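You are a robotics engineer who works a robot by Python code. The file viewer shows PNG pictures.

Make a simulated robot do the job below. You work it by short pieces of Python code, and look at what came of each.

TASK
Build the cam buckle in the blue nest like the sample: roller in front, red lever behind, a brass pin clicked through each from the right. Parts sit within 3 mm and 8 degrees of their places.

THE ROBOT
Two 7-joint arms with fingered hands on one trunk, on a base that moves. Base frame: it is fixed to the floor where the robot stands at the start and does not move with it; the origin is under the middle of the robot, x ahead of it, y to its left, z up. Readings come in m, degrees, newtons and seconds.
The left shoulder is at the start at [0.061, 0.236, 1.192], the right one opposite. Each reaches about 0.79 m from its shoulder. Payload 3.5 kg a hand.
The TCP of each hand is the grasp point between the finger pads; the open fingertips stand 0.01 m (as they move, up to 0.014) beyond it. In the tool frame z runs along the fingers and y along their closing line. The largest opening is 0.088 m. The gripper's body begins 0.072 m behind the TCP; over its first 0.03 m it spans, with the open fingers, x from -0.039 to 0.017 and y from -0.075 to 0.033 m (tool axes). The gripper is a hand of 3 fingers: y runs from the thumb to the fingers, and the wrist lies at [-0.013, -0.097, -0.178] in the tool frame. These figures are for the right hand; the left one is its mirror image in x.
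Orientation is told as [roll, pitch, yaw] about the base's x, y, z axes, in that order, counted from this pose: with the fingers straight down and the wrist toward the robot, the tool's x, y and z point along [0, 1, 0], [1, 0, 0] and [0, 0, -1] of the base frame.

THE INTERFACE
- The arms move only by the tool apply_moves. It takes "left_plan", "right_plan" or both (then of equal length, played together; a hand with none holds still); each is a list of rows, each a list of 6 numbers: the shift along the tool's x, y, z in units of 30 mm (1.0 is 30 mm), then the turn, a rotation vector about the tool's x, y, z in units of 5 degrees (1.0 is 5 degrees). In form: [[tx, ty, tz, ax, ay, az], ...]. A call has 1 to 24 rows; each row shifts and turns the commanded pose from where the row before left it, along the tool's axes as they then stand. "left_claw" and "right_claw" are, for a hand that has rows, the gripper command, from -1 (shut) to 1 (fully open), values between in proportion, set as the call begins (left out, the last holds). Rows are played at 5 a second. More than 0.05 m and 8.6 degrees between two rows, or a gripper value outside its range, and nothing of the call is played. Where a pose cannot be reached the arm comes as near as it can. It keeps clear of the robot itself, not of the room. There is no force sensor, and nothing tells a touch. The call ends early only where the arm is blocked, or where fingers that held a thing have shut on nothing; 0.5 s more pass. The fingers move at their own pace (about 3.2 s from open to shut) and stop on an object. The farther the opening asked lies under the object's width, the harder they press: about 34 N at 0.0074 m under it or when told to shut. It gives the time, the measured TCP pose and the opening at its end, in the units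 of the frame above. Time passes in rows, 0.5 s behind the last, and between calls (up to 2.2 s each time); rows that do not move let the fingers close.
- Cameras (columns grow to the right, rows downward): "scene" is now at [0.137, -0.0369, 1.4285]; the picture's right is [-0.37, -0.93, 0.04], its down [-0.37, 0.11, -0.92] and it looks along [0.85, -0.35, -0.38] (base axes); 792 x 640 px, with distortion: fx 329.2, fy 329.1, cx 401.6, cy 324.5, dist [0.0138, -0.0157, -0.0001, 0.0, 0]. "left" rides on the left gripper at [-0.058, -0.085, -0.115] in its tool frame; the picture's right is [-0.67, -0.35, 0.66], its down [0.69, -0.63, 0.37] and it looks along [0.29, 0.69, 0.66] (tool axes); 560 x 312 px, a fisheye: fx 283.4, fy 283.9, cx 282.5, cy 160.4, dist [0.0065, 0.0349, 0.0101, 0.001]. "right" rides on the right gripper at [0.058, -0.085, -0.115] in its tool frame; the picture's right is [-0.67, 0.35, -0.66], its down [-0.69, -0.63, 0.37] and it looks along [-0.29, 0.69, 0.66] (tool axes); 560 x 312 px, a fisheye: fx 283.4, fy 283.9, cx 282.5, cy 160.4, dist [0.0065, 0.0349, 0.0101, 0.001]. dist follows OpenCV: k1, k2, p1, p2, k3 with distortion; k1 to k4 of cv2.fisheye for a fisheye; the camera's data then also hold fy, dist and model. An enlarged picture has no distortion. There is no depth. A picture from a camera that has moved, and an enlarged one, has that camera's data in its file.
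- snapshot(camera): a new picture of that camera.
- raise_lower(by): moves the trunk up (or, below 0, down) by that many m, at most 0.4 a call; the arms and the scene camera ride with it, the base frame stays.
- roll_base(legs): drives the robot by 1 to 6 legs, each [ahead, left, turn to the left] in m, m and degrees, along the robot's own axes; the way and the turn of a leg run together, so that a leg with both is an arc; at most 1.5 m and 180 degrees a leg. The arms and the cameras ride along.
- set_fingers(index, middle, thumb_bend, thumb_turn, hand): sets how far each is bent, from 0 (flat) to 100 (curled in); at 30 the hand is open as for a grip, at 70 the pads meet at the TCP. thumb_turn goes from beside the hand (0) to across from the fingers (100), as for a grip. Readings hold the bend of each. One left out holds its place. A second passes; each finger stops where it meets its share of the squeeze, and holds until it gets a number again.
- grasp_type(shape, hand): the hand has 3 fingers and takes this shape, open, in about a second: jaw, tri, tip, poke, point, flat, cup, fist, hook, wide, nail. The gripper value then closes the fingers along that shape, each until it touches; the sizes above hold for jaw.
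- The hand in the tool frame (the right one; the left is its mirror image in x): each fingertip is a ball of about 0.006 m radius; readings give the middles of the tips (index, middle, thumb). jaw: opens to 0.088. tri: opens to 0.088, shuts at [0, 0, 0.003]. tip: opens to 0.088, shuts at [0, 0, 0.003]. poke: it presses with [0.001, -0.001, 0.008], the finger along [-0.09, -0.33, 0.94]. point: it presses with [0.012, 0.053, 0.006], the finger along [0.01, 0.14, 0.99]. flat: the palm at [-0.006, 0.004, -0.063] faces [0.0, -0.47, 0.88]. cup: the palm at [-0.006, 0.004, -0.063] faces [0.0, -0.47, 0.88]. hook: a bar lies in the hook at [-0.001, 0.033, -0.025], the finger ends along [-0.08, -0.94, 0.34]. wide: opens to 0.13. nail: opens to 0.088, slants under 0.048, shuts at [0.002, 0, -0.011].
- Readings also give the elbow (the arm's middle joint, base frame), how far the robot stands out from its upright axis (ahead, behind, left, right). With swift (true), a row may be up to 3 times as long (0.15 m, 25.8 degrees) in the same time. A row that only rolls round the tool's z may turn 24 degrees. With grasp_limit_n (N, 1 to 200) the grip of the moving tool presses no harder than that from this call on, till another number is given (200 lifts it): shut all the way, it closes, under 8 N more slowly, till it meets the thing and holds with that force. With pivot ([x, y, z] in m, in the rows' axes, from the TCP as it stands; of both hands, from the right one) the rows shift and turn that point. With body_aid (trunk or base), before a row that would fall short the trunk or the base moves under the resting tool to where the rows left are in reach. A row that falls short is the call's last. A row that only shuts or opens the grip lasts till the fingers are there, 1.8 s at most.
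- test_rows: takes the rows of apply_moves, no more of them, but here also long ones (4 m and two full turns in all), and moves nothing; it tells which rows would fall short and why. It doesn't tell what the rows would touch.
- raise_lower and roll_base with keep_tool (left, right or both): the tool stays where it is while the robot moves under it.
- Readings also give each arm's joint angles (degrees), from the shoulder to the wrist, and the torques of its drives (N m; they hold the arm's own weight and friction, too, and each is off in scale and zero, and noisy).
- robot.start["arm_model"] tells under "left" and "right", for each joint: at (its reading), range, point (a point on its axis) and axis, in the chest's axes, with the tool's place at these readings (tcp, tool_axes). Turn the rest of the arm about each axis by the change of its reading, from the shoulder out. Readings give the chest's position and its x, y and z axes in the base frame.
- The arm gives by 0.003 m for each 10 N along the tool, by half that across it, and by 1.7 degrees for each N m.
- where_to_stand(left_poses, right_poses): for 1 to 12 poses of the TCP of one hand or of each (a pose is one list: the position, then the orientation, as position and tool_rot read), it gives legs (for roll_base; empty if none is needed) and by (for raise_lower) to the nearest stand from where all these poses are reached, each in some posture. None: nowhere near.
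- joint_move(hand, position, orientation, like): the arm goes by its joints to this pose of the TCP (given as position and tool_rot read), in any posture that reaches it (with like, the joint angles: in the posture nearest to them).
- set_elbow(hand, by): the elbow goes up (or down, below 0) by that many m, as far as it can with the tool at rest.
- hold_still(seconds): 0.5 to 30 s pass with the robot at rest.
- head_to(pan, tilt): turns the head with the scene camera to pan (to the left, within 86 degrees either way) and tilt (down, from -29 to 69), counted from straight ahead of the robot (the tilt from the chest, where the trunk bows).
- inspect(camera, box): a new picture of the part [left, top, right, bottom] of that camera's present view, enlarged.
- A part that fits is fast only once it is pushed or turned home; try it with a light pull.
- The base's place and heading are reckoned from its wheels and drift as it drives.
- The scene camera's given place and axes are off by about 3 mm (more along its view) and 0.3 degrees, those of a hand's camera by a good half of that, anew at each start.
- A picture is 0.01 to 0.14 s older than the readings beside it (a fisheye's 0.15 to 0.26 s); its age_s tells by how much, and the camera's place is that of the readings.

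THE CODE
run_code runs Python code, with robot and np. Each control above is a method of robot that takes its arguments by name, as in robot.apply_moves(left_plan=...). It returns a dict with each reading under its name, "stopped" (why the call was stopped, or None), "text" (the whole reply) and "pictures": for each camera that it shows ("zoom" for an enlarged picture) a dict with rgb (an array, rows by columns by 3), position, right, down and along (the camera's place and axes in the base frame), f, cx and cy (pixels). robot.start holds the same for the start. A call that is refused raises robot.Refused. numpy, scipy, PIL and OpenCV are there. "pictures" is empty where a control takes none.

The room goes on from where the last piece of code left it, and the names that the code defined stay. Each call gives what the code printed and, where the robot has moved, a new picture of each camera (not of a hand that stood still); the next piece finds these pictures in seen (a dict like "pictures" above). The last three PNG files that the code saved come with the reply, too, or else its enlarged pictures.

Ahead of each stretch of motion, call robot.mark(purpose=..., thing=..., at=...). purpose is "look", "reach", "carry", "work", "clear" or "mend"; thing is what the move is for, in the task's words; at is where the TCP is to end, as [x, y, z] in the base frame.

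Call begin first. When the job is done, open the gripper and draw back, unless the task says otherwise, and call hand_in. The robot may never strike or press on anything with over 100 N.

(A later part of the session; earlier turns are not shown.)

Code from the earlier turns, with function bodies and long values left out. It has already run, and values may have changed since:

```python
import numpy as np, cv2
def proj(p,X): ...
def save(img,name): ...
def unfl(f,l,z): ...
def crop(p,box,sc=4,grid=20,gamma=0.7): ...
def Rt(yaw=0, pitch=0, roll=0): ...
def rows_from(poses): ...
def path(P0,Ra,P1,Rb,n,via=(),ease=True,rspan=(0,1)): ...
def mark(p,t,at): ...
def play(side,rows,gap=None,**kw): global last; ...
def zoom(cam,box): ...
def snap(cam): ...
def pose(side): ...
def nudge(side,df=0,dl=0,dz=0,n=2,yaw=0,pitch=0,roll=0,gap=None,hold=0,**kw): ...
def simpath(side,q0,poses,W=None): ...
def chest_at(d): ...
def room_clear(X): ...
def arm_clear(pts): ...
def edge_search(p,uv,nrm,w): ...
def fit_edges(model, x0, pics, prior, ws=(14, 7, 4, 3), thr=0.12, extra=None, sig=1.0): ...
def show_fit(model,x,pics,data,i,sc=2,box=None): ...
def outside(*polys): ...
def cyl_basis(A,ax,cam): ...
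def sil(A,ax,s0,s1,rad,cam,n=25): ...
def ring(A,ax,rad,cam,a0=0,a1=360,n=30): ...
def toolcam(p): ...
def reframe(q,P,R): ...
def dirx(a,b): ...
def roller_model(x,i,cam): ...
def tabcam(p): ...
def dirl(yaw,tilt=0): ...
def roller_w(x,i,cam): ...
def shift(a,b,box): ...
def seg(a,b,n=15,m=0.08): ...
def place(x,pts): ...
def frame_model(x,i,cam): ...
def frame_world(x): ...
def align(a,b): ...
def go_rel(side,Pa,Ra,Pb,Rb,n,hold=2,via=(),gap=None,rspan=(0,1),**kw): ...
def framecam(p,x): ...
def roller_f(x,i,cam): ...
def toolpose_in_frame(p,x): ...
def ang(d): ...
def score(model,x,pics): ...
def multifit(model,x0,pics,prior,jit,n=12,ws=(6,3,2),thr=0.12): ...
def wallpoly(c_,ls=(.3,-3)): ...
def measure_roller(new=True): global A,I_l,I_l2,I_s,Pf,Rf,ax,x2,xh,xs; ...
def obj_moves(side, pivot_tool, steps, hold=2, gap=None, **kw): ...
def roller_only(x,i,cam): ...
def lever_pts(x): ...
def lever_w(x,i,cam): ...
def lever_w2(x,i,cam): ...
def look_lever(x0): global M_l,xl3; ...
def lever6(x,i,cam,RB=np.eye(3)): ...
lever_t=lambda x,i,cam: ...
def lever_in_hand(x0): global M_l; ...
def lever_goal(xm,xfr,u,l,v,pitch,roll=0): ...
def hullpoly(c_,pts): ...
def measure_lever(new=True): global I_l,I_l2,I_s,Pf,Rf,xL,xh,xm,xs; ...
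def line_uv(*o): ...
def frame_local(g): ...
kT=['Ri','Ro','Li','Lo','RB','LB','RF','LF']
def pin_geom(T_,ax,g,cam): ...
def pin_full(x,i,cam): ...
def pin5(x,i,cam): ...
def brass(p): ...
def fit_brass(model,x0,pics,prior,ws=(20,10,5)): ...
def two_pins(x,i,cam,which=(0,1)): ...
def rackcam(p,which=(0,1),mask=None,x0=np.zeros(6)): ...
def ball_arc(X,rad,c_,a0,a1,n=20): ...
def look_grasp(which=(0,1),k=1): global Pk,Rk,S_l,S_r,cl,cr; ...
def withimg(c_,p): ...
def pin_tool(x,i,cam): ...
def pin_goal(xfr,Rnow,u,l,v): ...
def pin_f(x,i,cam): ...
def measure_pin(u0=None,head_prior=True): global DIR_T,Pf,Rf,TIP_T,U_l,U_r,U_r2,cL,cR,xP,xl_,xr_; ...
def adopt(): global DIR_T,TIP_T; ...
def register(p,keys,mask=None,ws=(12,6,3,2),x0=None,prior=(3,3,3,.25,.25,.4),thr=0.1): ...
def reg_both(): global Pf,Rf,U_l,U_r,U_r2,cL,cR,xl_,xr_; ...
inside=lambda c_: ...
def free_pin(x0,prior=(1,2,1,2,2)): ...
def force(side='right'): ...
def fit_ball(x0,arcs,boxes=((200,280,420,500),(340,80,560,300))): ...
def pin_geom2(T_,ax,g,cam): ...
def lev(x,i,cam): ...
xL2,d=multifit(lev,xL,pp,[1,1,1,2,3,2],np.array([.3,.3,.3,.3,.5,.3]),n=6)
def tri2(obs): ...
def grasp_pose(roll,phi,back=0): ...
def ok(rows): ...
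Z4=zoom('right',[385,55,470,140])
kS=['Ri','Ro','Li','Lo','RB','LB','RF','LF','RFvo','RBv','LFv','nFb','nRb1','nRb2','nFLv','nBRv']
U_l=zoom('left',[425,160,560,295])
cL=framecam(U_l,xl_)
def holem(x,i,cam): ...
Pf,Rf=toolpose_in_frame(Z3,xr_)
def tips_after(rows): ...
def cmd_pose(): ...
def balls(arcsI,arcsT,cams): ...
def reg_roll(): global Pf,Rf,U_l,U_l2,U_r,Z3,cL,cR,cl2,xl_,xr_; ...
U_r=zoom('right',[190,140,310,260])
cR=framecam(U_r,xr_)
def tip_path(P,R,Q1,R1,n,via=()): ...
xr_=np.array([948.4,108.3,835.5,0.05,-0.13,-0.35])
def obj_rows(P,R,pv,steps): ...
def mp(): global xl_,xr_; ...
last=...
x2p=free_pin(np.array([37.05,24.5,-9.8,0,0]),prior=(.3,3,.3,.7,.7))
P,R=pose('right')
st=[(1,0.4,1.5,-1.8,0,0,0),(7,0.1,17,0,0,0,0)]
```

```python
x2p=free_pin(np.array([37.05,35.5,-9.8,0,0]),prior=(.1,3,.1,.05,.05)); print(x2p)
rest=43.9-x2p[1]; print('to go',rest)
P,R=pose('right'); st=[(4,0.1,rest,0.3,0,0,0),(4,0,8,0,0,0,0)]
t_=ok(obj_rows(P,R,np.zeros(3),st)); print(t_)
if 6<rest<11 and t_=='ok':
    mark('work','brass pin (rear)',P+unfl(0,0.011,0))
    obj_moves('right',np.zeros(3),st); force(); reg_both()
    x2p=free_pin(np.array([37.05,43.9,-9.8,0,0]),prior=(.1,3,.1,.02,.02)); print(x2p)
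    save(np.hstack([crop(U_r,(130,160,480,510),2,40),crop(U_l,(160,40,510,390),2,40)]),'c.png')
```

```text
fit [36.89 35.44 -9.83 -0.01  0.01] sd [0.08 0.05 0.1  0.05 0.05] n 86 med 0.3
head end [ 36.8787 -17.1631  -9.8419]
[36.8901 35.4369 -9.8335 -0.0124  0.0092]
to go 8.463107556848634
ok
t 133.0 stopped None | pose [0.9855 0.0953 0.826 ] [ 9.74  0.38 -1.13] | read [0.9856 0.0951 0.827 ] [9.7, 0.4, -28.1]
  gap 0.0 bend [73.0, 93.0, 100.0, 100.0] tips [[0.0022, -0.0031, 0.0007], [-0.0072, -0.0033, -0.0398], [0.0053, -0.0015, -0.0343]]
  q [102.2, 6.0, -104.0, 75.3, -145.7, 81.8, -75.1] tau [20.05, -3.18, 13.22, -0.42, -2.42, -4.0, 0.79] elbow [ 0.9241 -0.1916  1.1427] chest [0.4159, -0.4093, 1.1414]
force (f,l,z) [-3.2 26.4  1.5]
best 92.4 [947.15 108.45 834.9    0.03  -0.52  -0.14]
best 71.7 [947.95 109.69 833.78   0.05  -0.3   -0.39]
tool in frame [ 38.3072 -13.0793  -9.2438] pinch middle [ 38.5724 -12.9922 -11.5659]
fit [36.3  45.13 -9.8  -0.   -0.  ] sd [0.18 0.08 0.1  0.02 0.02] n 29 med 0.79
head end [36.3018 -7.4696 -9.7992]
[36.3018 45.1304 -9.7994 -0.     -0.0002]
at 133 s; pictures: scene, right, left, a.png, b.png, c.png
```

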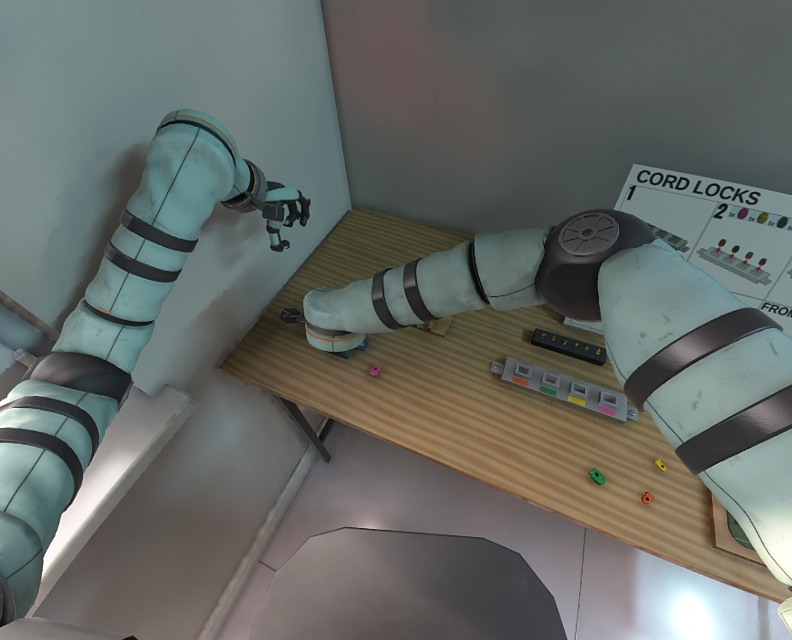

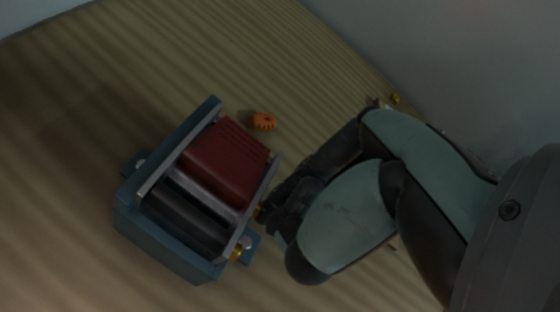

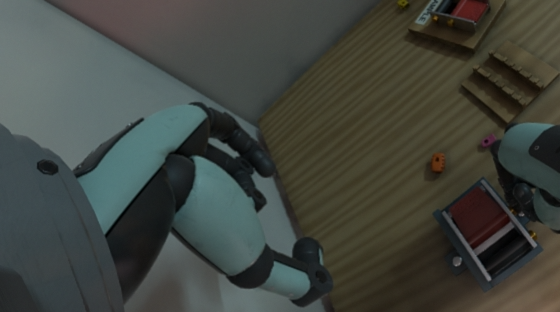

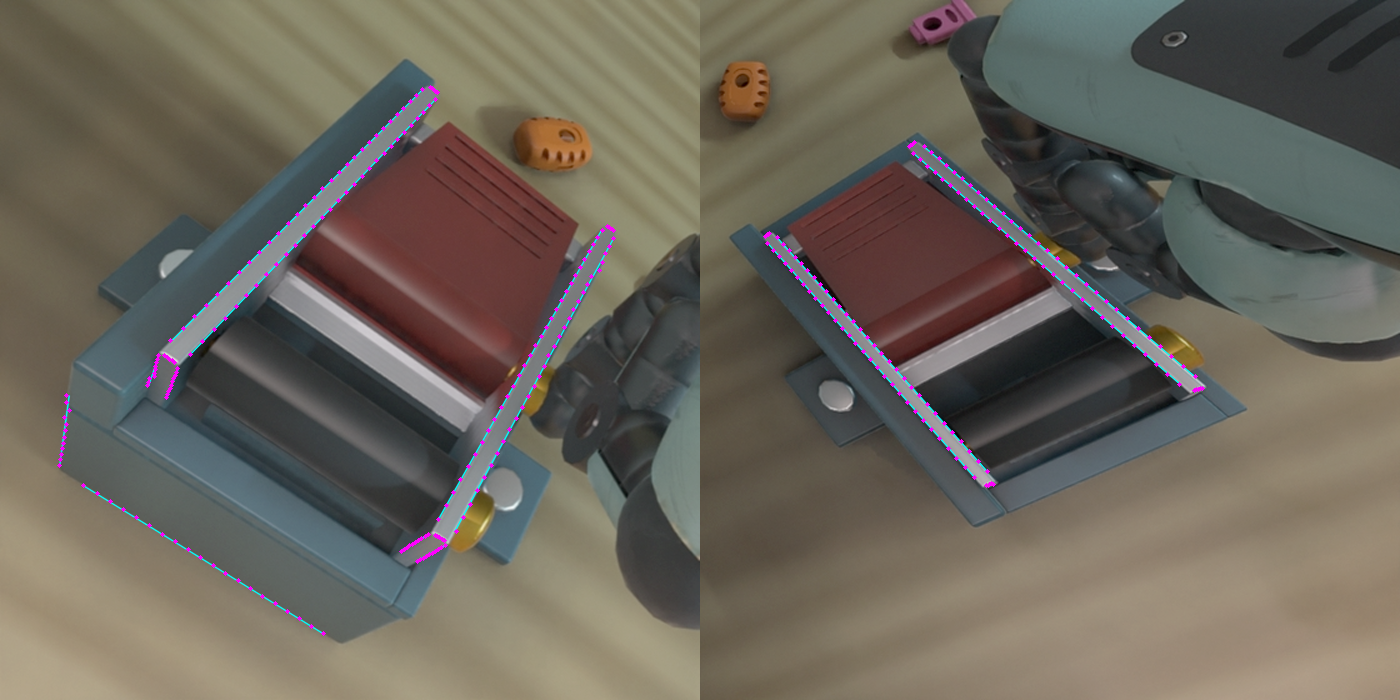

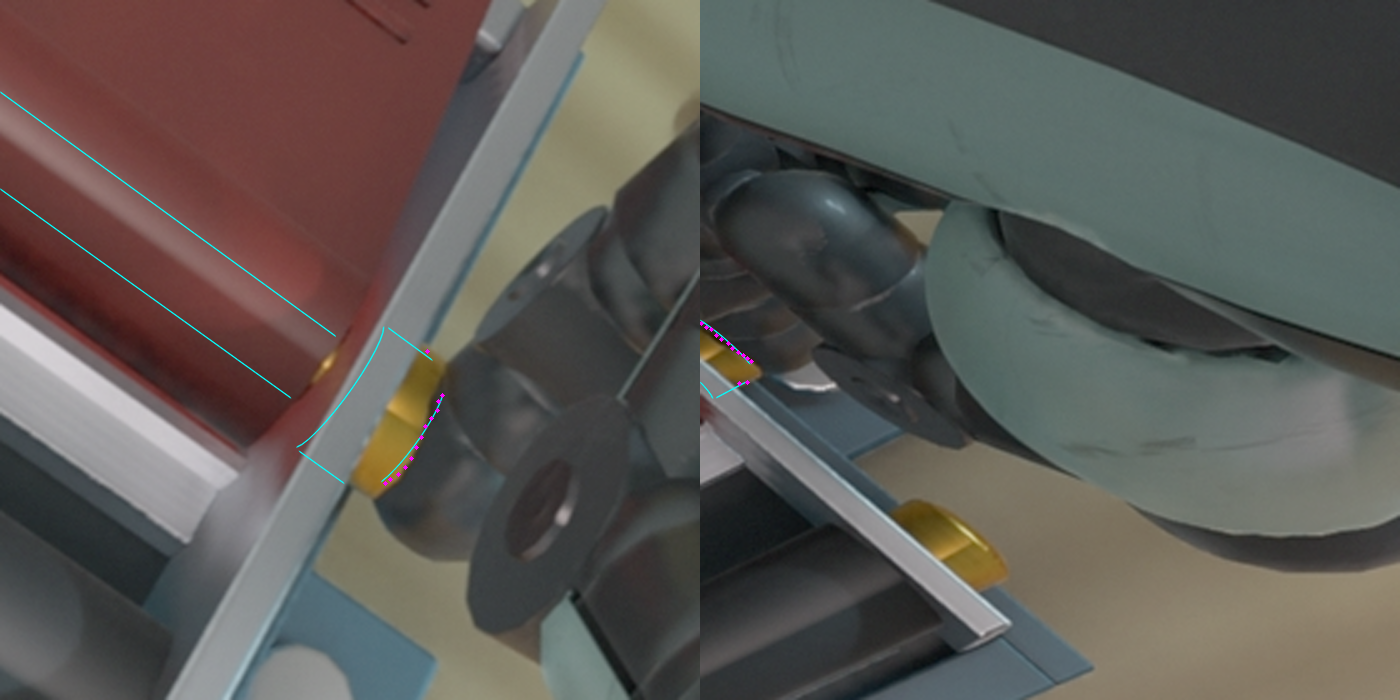

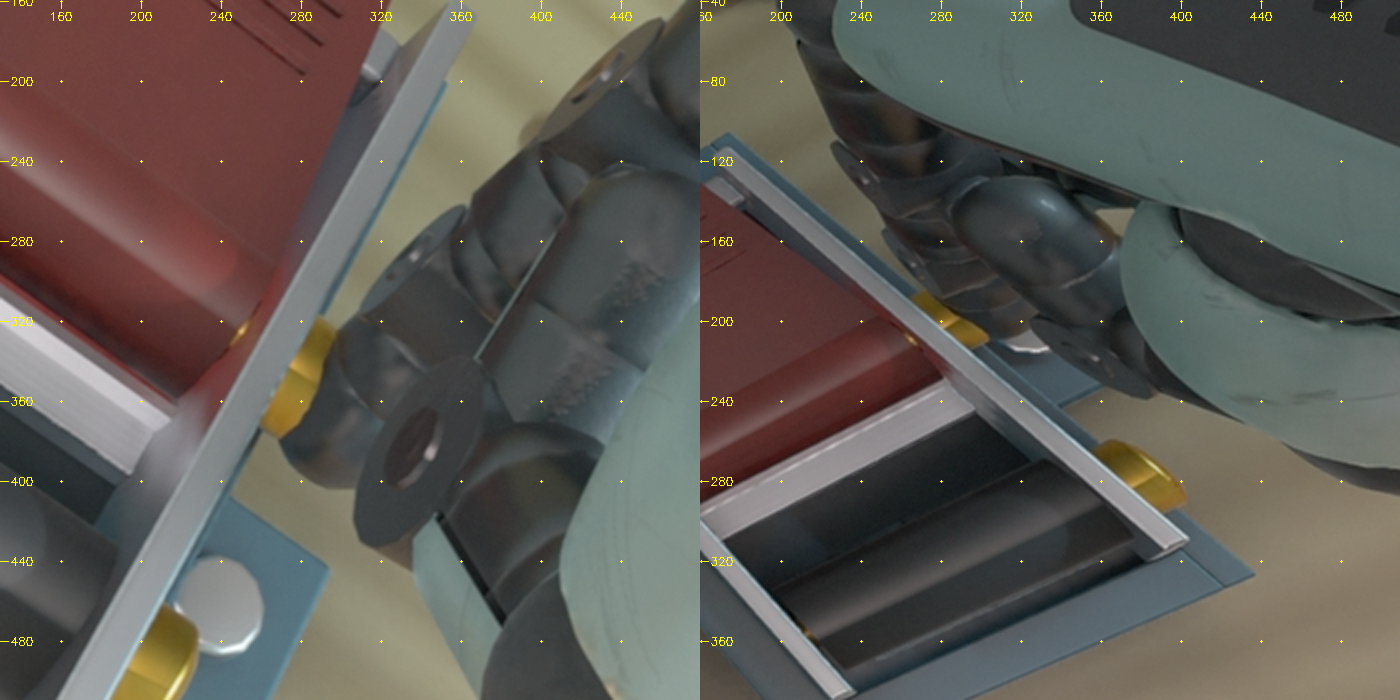

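```python
P,R=pose('right'); mark('clear','brass pin (rear)',P+unfl(0,-0.028,0))
play('right',rows_from(path(P,R,P+unfl(0,-0.0375,0),R,5))+[[0.]*6])
force(); reg_both()
print('camera in frame',cR['position']*1e3)
x2p=free_pin(np.array([37.05,43.9,-9.8,0,0]),prior=(.1,3,.1,.02,.02)); print(x2p)
pr=framecam(snap('right'),xr_); ims=[]
for u_ in(8.85,37.05):
    c_=proj(pr,[np.array([u_,-4,-9.8])*1e-3])[0]; z_=zoom('right',[c_[0]-22,c_[1]-22,c_[0]+22,c_[1]+22]); cz=framecam(z_,xr_)
    pp=[(cz,outside(inside(cz)))]
    x_,d=fit_edges(pin_f,[u_,43.9,-9.8,0,0],pp,[.3,2,.05,.01,.01],ws=(8,4,3)); print('head end',x_[1]-52.6)
    ims.append(crop(z_,(0,0,560,560),1.25,0))
save(np.hstack(ims),'c.png')
```

```text
t 134.7 stopped None | pose [0.9852 0.0683 0.8285] [ 9.87  0.26 -0.81] | read [0.9841 0.0682 0.8286] [9.9, 0.3, -27.9]
  gap 0.0 bend [71.0, 93.0, 100.0, 100.0] tips [[0.0024, 0.0001, 0.0015], [-0.0072, -0.0033, -0.0398], [0.0053, -0.0015, -0.0343]]
  q [103.0, 11.7, -105.4, 85.2, -148.3, 82.4, -70.4] tau [14.04, 4.5, 5.12, -0.78, -0.29, 0.19, 0.01] elbow [ 0.9425 -0.2137  1.1538] chest [0.4184, -0.4033, 1.1418]
force (f,l,z) [ 0.6  0.6 -1.2]
best 100.0 [949.27 107.68 835.78  -0.14  -0.58  -0.32]
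best 72.4 [948.52 108.61 832.37   0.05  -0.28  -0.45]
tool in frame [ 36.0909 -39.1827  -7.7481] pinch middle [ 36.358  -39.0806 -10.0693]
camera in frame [-46.6293  -2.1518 117.4723]
fit [36.86 43.76 -9.75 -0.   -0.  ] sd [0.11 0.05 0.14 0.02 0.02] n 43 med 0.45
head end [36.8582 -8.8428 -9.7502]
[36.8594 43.7572 -9.7514 -0.0013 -0.0013]
fit [ 8.79 43.53 -9.78 -0.   -0.  ] sd [0.04 0.03 0.06 0.01 0.01] n 37 med 0.75
head end -9.072136874025212
fit [36.7  43.62 -9.8  -0.   -0.  ] sd [0.07 0.02 0.05 0.01 0.01] n 24 med 0.54
head end -8.984518469749311
at 135 s; pictures: scene, right, left, a.png, b.png, c.png
```

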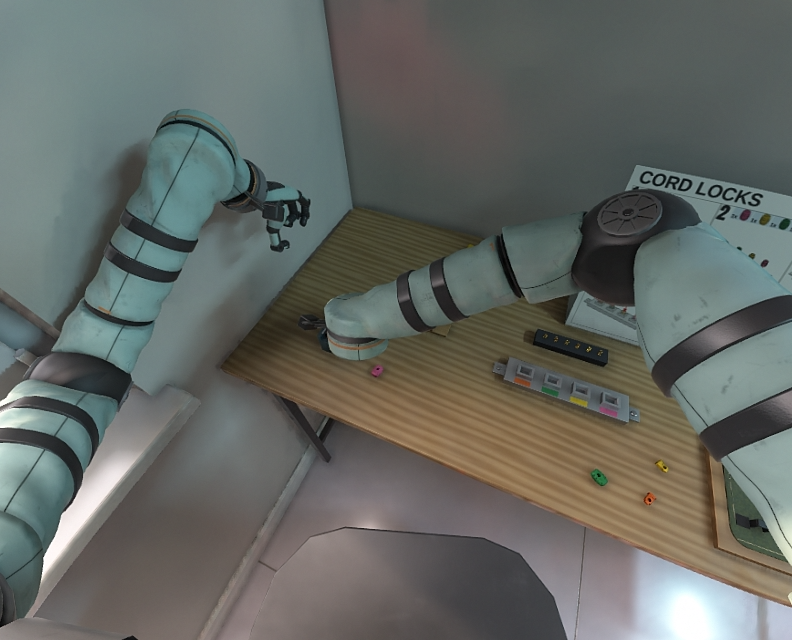

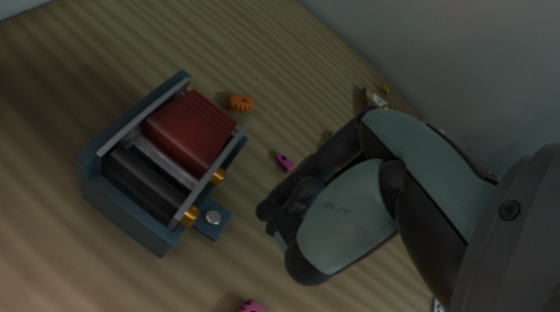

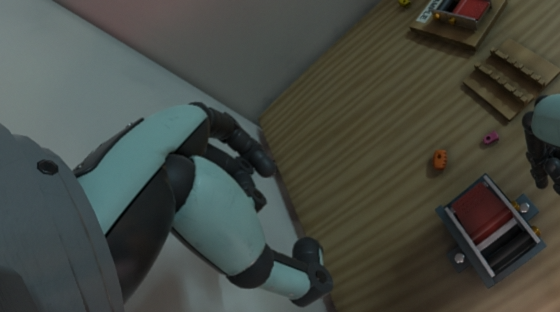

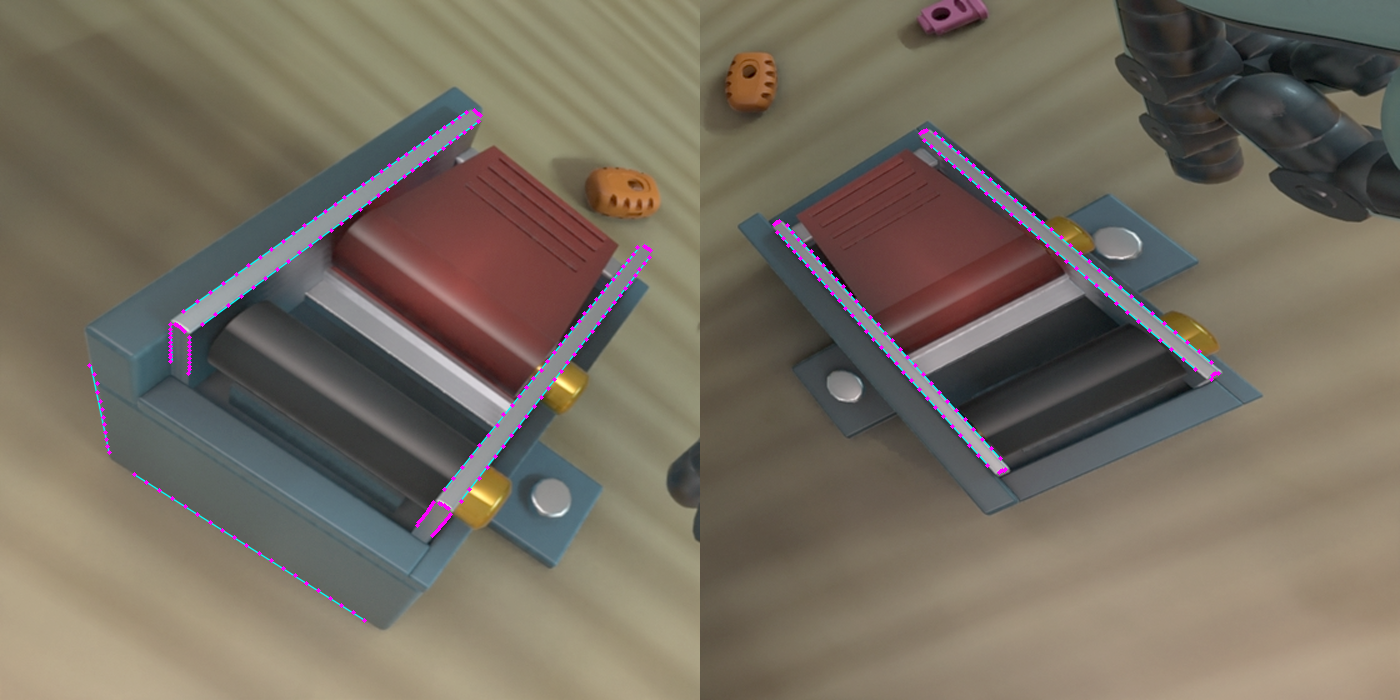

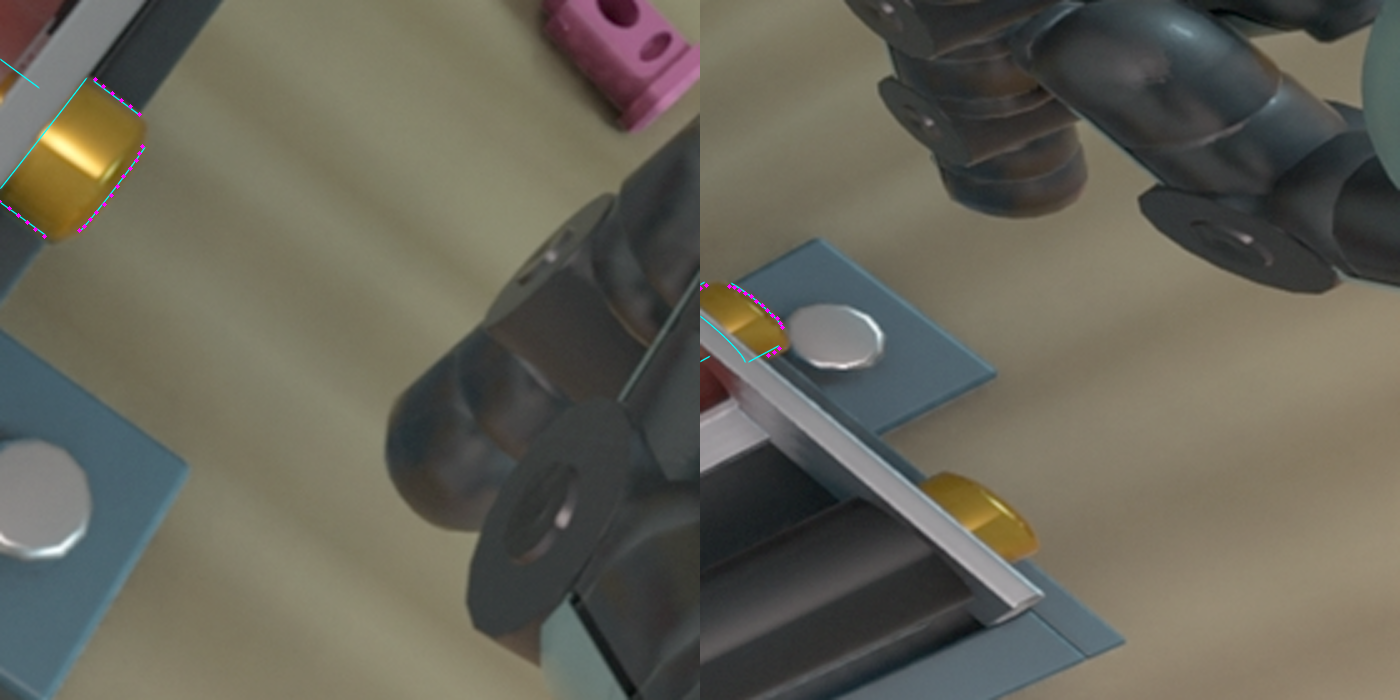

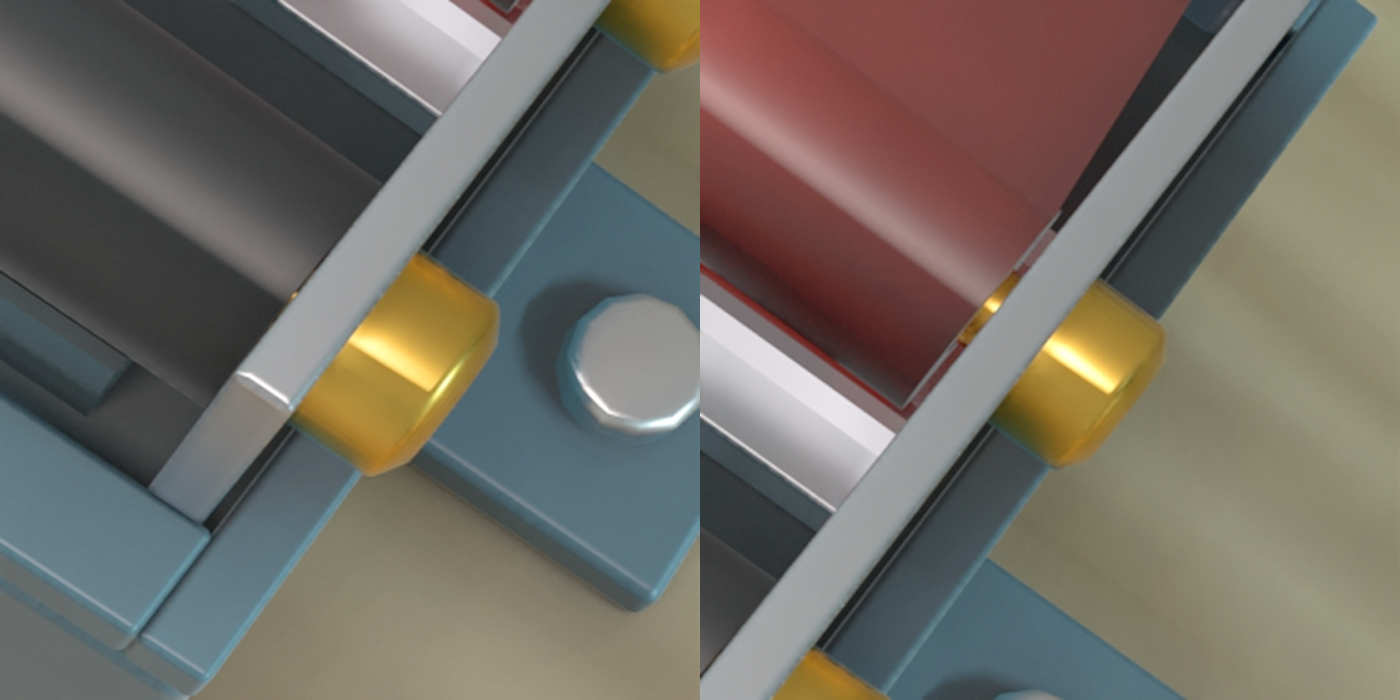

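```python
P,R=pose('right'); Pg=unfl(0.985,-0.07,0.915); Rg=Rt(0,0,3)
rows=rows_from(path(P,R,Pg,Rg,9)); t_=ok(rows); print(t_)
if t_=='ok':
    mark('clear','cam buckle',Pg)
    play('right',rows,gap=0.088)
    F1=zoom('scene',[308,295,384,365]); F2=zoom('left',[395,0,520,70]); F3=zoom('scene',[290,225,530,420])
    save(np.hstack([crop(F1,(0,0,F1['rgb'].shape[1],F1['rgb'].shape[0]),1,0),cv2.resize(crop(F2,(0,0,560,560),1,0),(640,640))]),'a.png'); save(F3['rgb'],'b.png')
```

```text
ok
t 136.9 stopped None | pose [ 0.9854 -0.0694  0.9137] [ 3.25 -0.29  0.12] | read [ 0.9831 -0.0695  0.9141] [3.2, -0.2, -27.0]
  gap 0.0 bend [71.0, 93.0, 100.0, 100.0] tips [[0.0024, 0.0001, 0.0015], [-0.0072, -0.0033, -0.0398], [0.0053, -0.0015, -0.0343]]
  q [117.9, 35.5, -111.1, 118.6, -143.3, 85.8, -69.1] tau [13.45, 3.59, 4.62, -0.97, -0.21, 0.32, -0.01] elbow [ 0.9608 -0.3086  1.2662] chest [0.4181, -0.4037, 1.1422]
Traceback (most recent call last):
  File "code132", line 7, in <module>
    save(np.hstack([crop(F1,(0,0,F1['rgb'].shape[1],F1['rgb'].shape[0]),1,0),cv2.resize(crop(F2,(0,0,560,560),1,0),(640,640))]),'a.png'); save(F3['rgb'],'b.png')
         ~~~~~~~~~^^^^^^^^^^^^^^^^^^^^^^^^^^^^^^^^^^^^^^^^^^^^^^^^^^^^^^^^^^^^^^^^^^^^^^^^^^^^^^^^^^^^^^^^^^^^^^^^^^^^^^^^^^^^^
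ValueError: all the input array dimensions except for the concatenation axis must match exactly, but along dimension 0, the array at index 0 has size 639 and the array at index 1 has size 640
at 137 s; pictures: scene, right, 799_zoom.png, 800_zoom.png, 801_zoom.png
```

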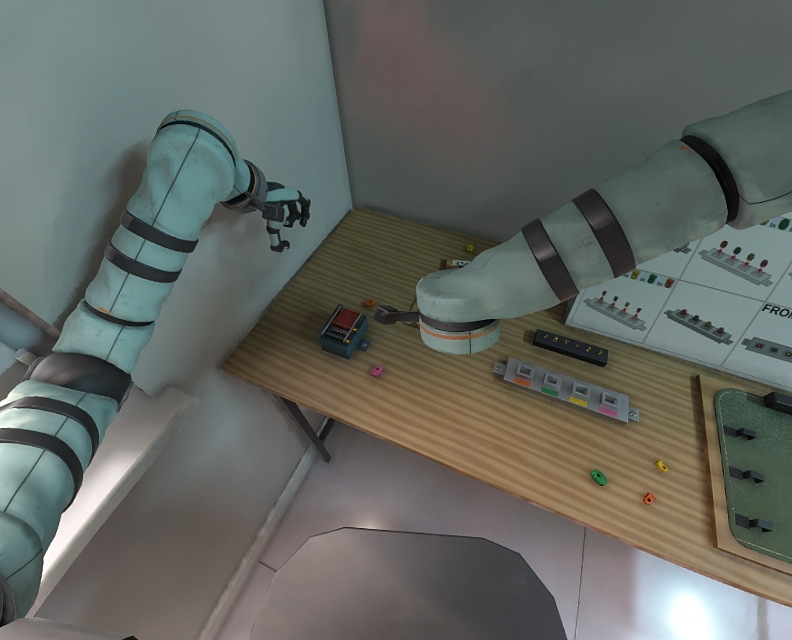

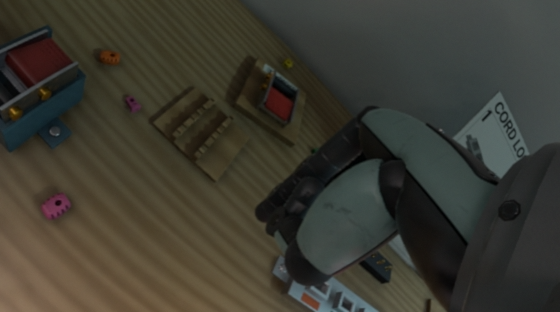

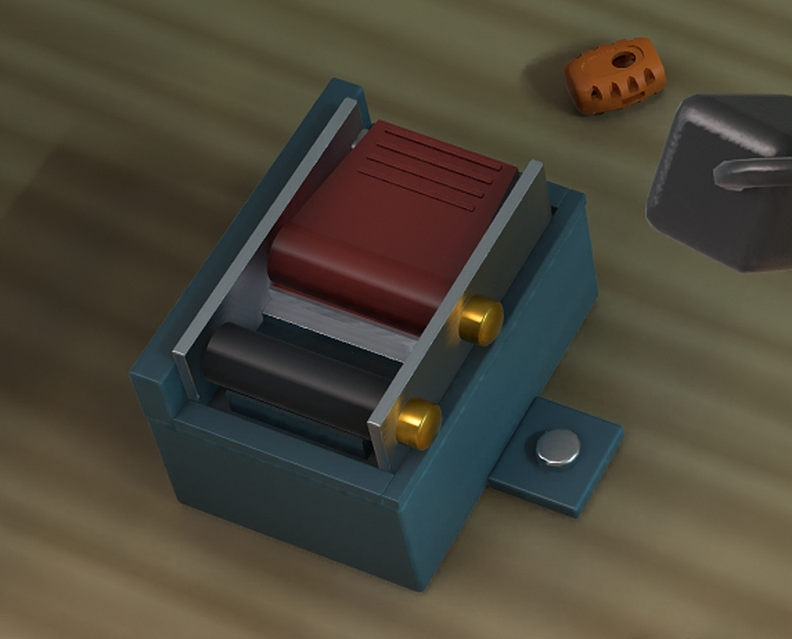

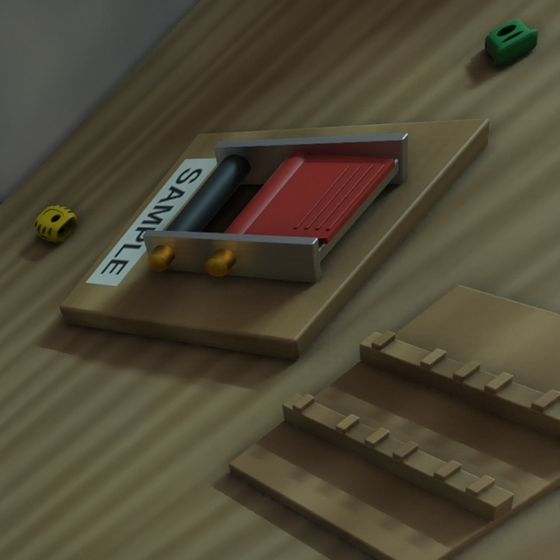

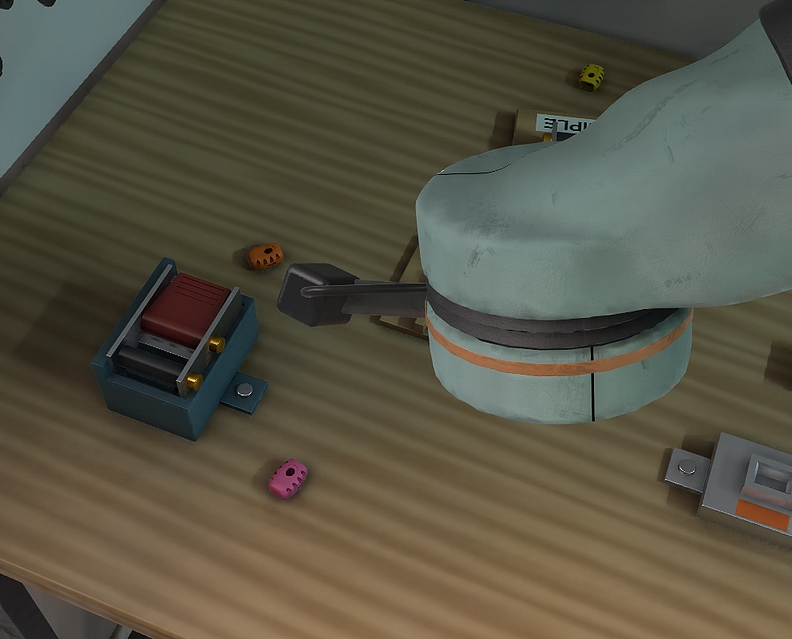

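```python
P,R=pose('right'); mark('clear','cam buckle',P)
last=robot.grasp_type(shape='jaw',hand='right'); print(last['right_finger_gap'],last['left_finger_gap'],last['stopped'])
# the build
F1=zoom('scene',[308,295,384,365]); U_l=zoom('left',[425,160,560,295])
xs_=register(F1,kS,x0=np.array([947.9,109.9,833.5,0,0.3,-0.35]),prior=(3,3,3,.3,.3,.4),ws=(14,7,3,2))
xl_=register(U_l,kT,x0=np.array([948,108.7,833.2,0.05,-0.28,-0.4]),prior=(3,3,3,.15,.15,.3),ws=(12,6,3,2))
cs,cL=framecam(F1,xs_),framecam(U_l,xl_); pp=[(cs,None),(cL,None)]
xLf,d=multifit(lev,xL2,pp,[1,1,1,2,3,2],np.array([.3,.3,.3,.3,.5,.3]),n=6)
save(show_fit(lev,xLf,pp,d,0,1.2),'a.png')
# the sample, from the earlier close picture: frame corners give its pose
K=np.array([[Z4['f'],0,Z4['cx']],[0,Z4['f'],Z4['cy']],[0,0,1.]])
obj=np.array([[0,-3.08,0],[72.87,-3.08,0],[72.87,0,0],[72.87,45.2,0],[72.87,42.13,0],[0,45.2,0],[0,42.13,0],[0,0,0]],float)
img=(np.array([[1097,215],[1189,468],[1204,466],[1507,544],[1493,545],[1366,284],[1353,282],[1111,219]],float)-[784,0])/1.4
_,rv,tv=cv2.solvePnP(obj,img,K,None,flags=cv2.SOLVEPNP_IPPE); Rm=cv2.Rodrigues(rv)[0]
cS=dict(Z4); cS.pop('_g',None); cS.update(position=(-Rm.T@tv.ravel())*1e-3,right=Rm[0],down=Rm[1],along=Rm[2]); print(cS['position'])
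im=crop(Z4,(0,0,560,560),1.5,0)
for l_ in lev(xLf,0,cS['position'])+pin_f([8.85,43.9,-9.8,0,0],0,cS['position'])[-2:]+pin_f([37.05,43.9,-9.8,0,0],0,cS['position'])[-2:]:
    cv2.polylines(im,[(proj(cS,l_)*1.5).round().astype(np.int32)],False,(0,255,255),1)
save(im,'b.png')
```

```text
0.0787 0.0445 None
best 106.1 [947.13 109.81 833.52   0.03  -0.23  -0.52]
best 71.9 [948.37 109.04 832.27   0.04  -0.25  -0.45]
best 76.9 [ 36.85  21.44 -10.15  -0.26 -14.97  -0.79]
[ 0.3182 -0.1437  0.1345]
Traceback (most recent call last):
  File "code133", line 17, in <module>
    for l_ in lev(xLf,0,cS['position'])+pin_f([8.85,43.9,-9.8,0,0],0,cS['position'])[-2:]+pin_f([37.05,43.9,-9.8,0,0],0,cS['position'])[-2:]:
                                        ~~~~~^^^^^^^^^^^^^^^^^^^^^^^^^^^^^^^^^^^^^^^
  File "code69", line 4, in pin_f
    def pin_f(x,i,cam): return pin_geom(x[:3]*1e-3,dirl(x[3],x[4]),PG,cam)
                                        ~~~~~^~~~~
TypeError: can't multiply sequence by non-int of type 'float'
at 138 s; pictures: scene, right, a.png
```

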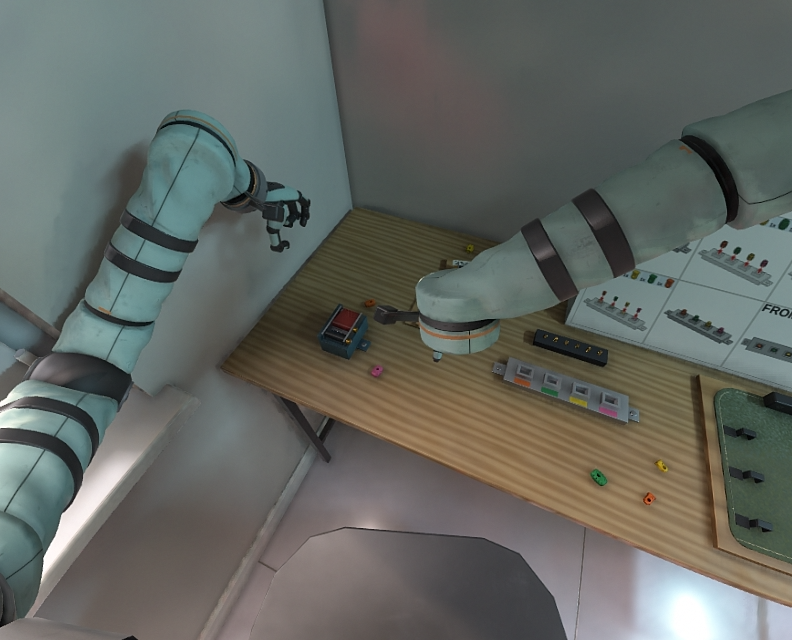

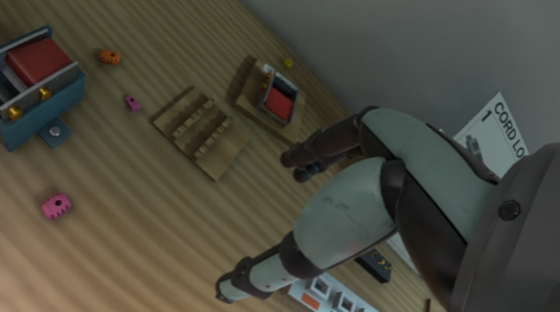

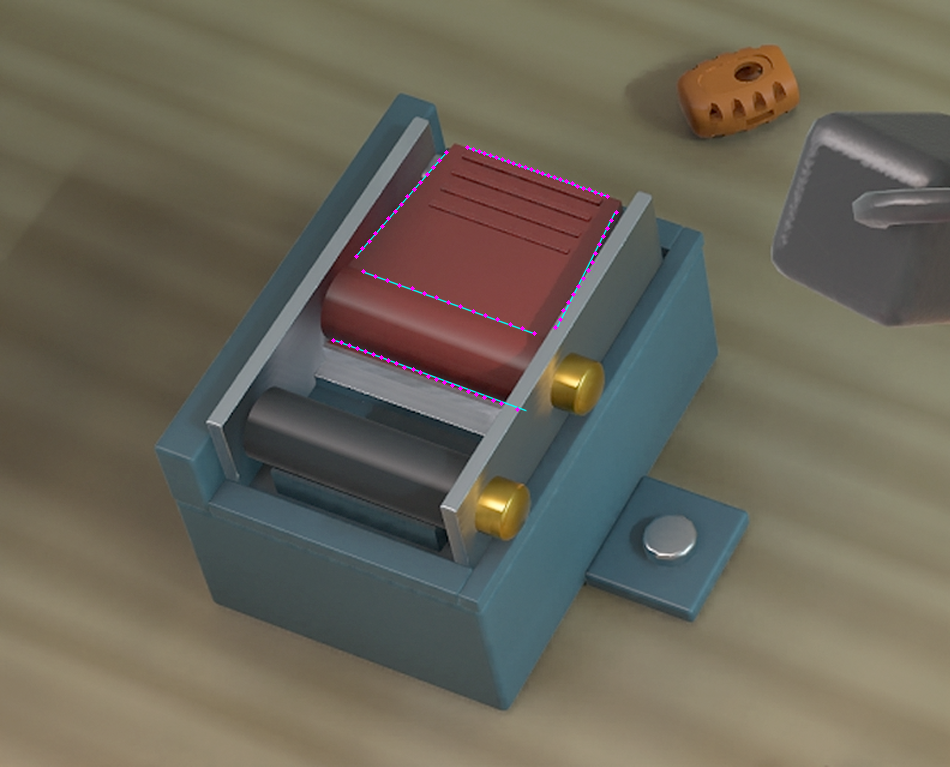

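```python
im=crop(Z4,(0,0,560,560),1.5,0)
for l_ in lev(xLf,0,cS['position'])[1:]+pin_f(np.array([8.85,43.8,-9.8,0,0]),0,cS['position'])[-2:]+pin_f(np.array([36.9,43.8,-9.8,0,0]),0,cS['position'])[-2:]:
    cv2.polylines(im,[(proj(cS,l_)*1.5).round().astype(np.int32)],False,(0,255,255),1)
save(im,'b.png')
```

```text
at 138 s; pictures: b.png
```

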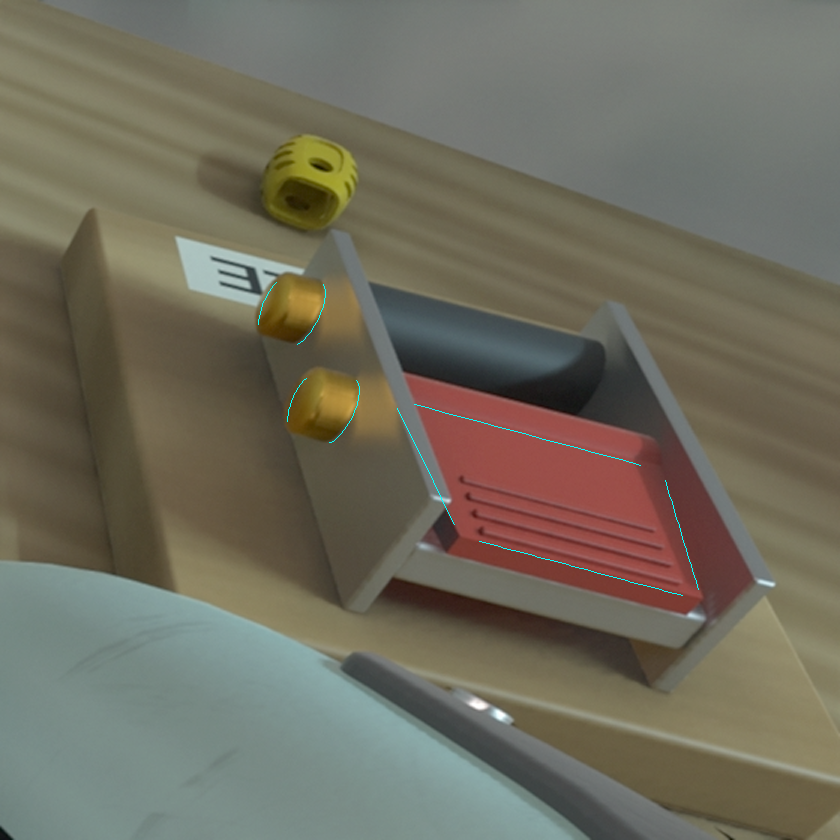

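Request:
hand_in()

```text
Handed in.
```

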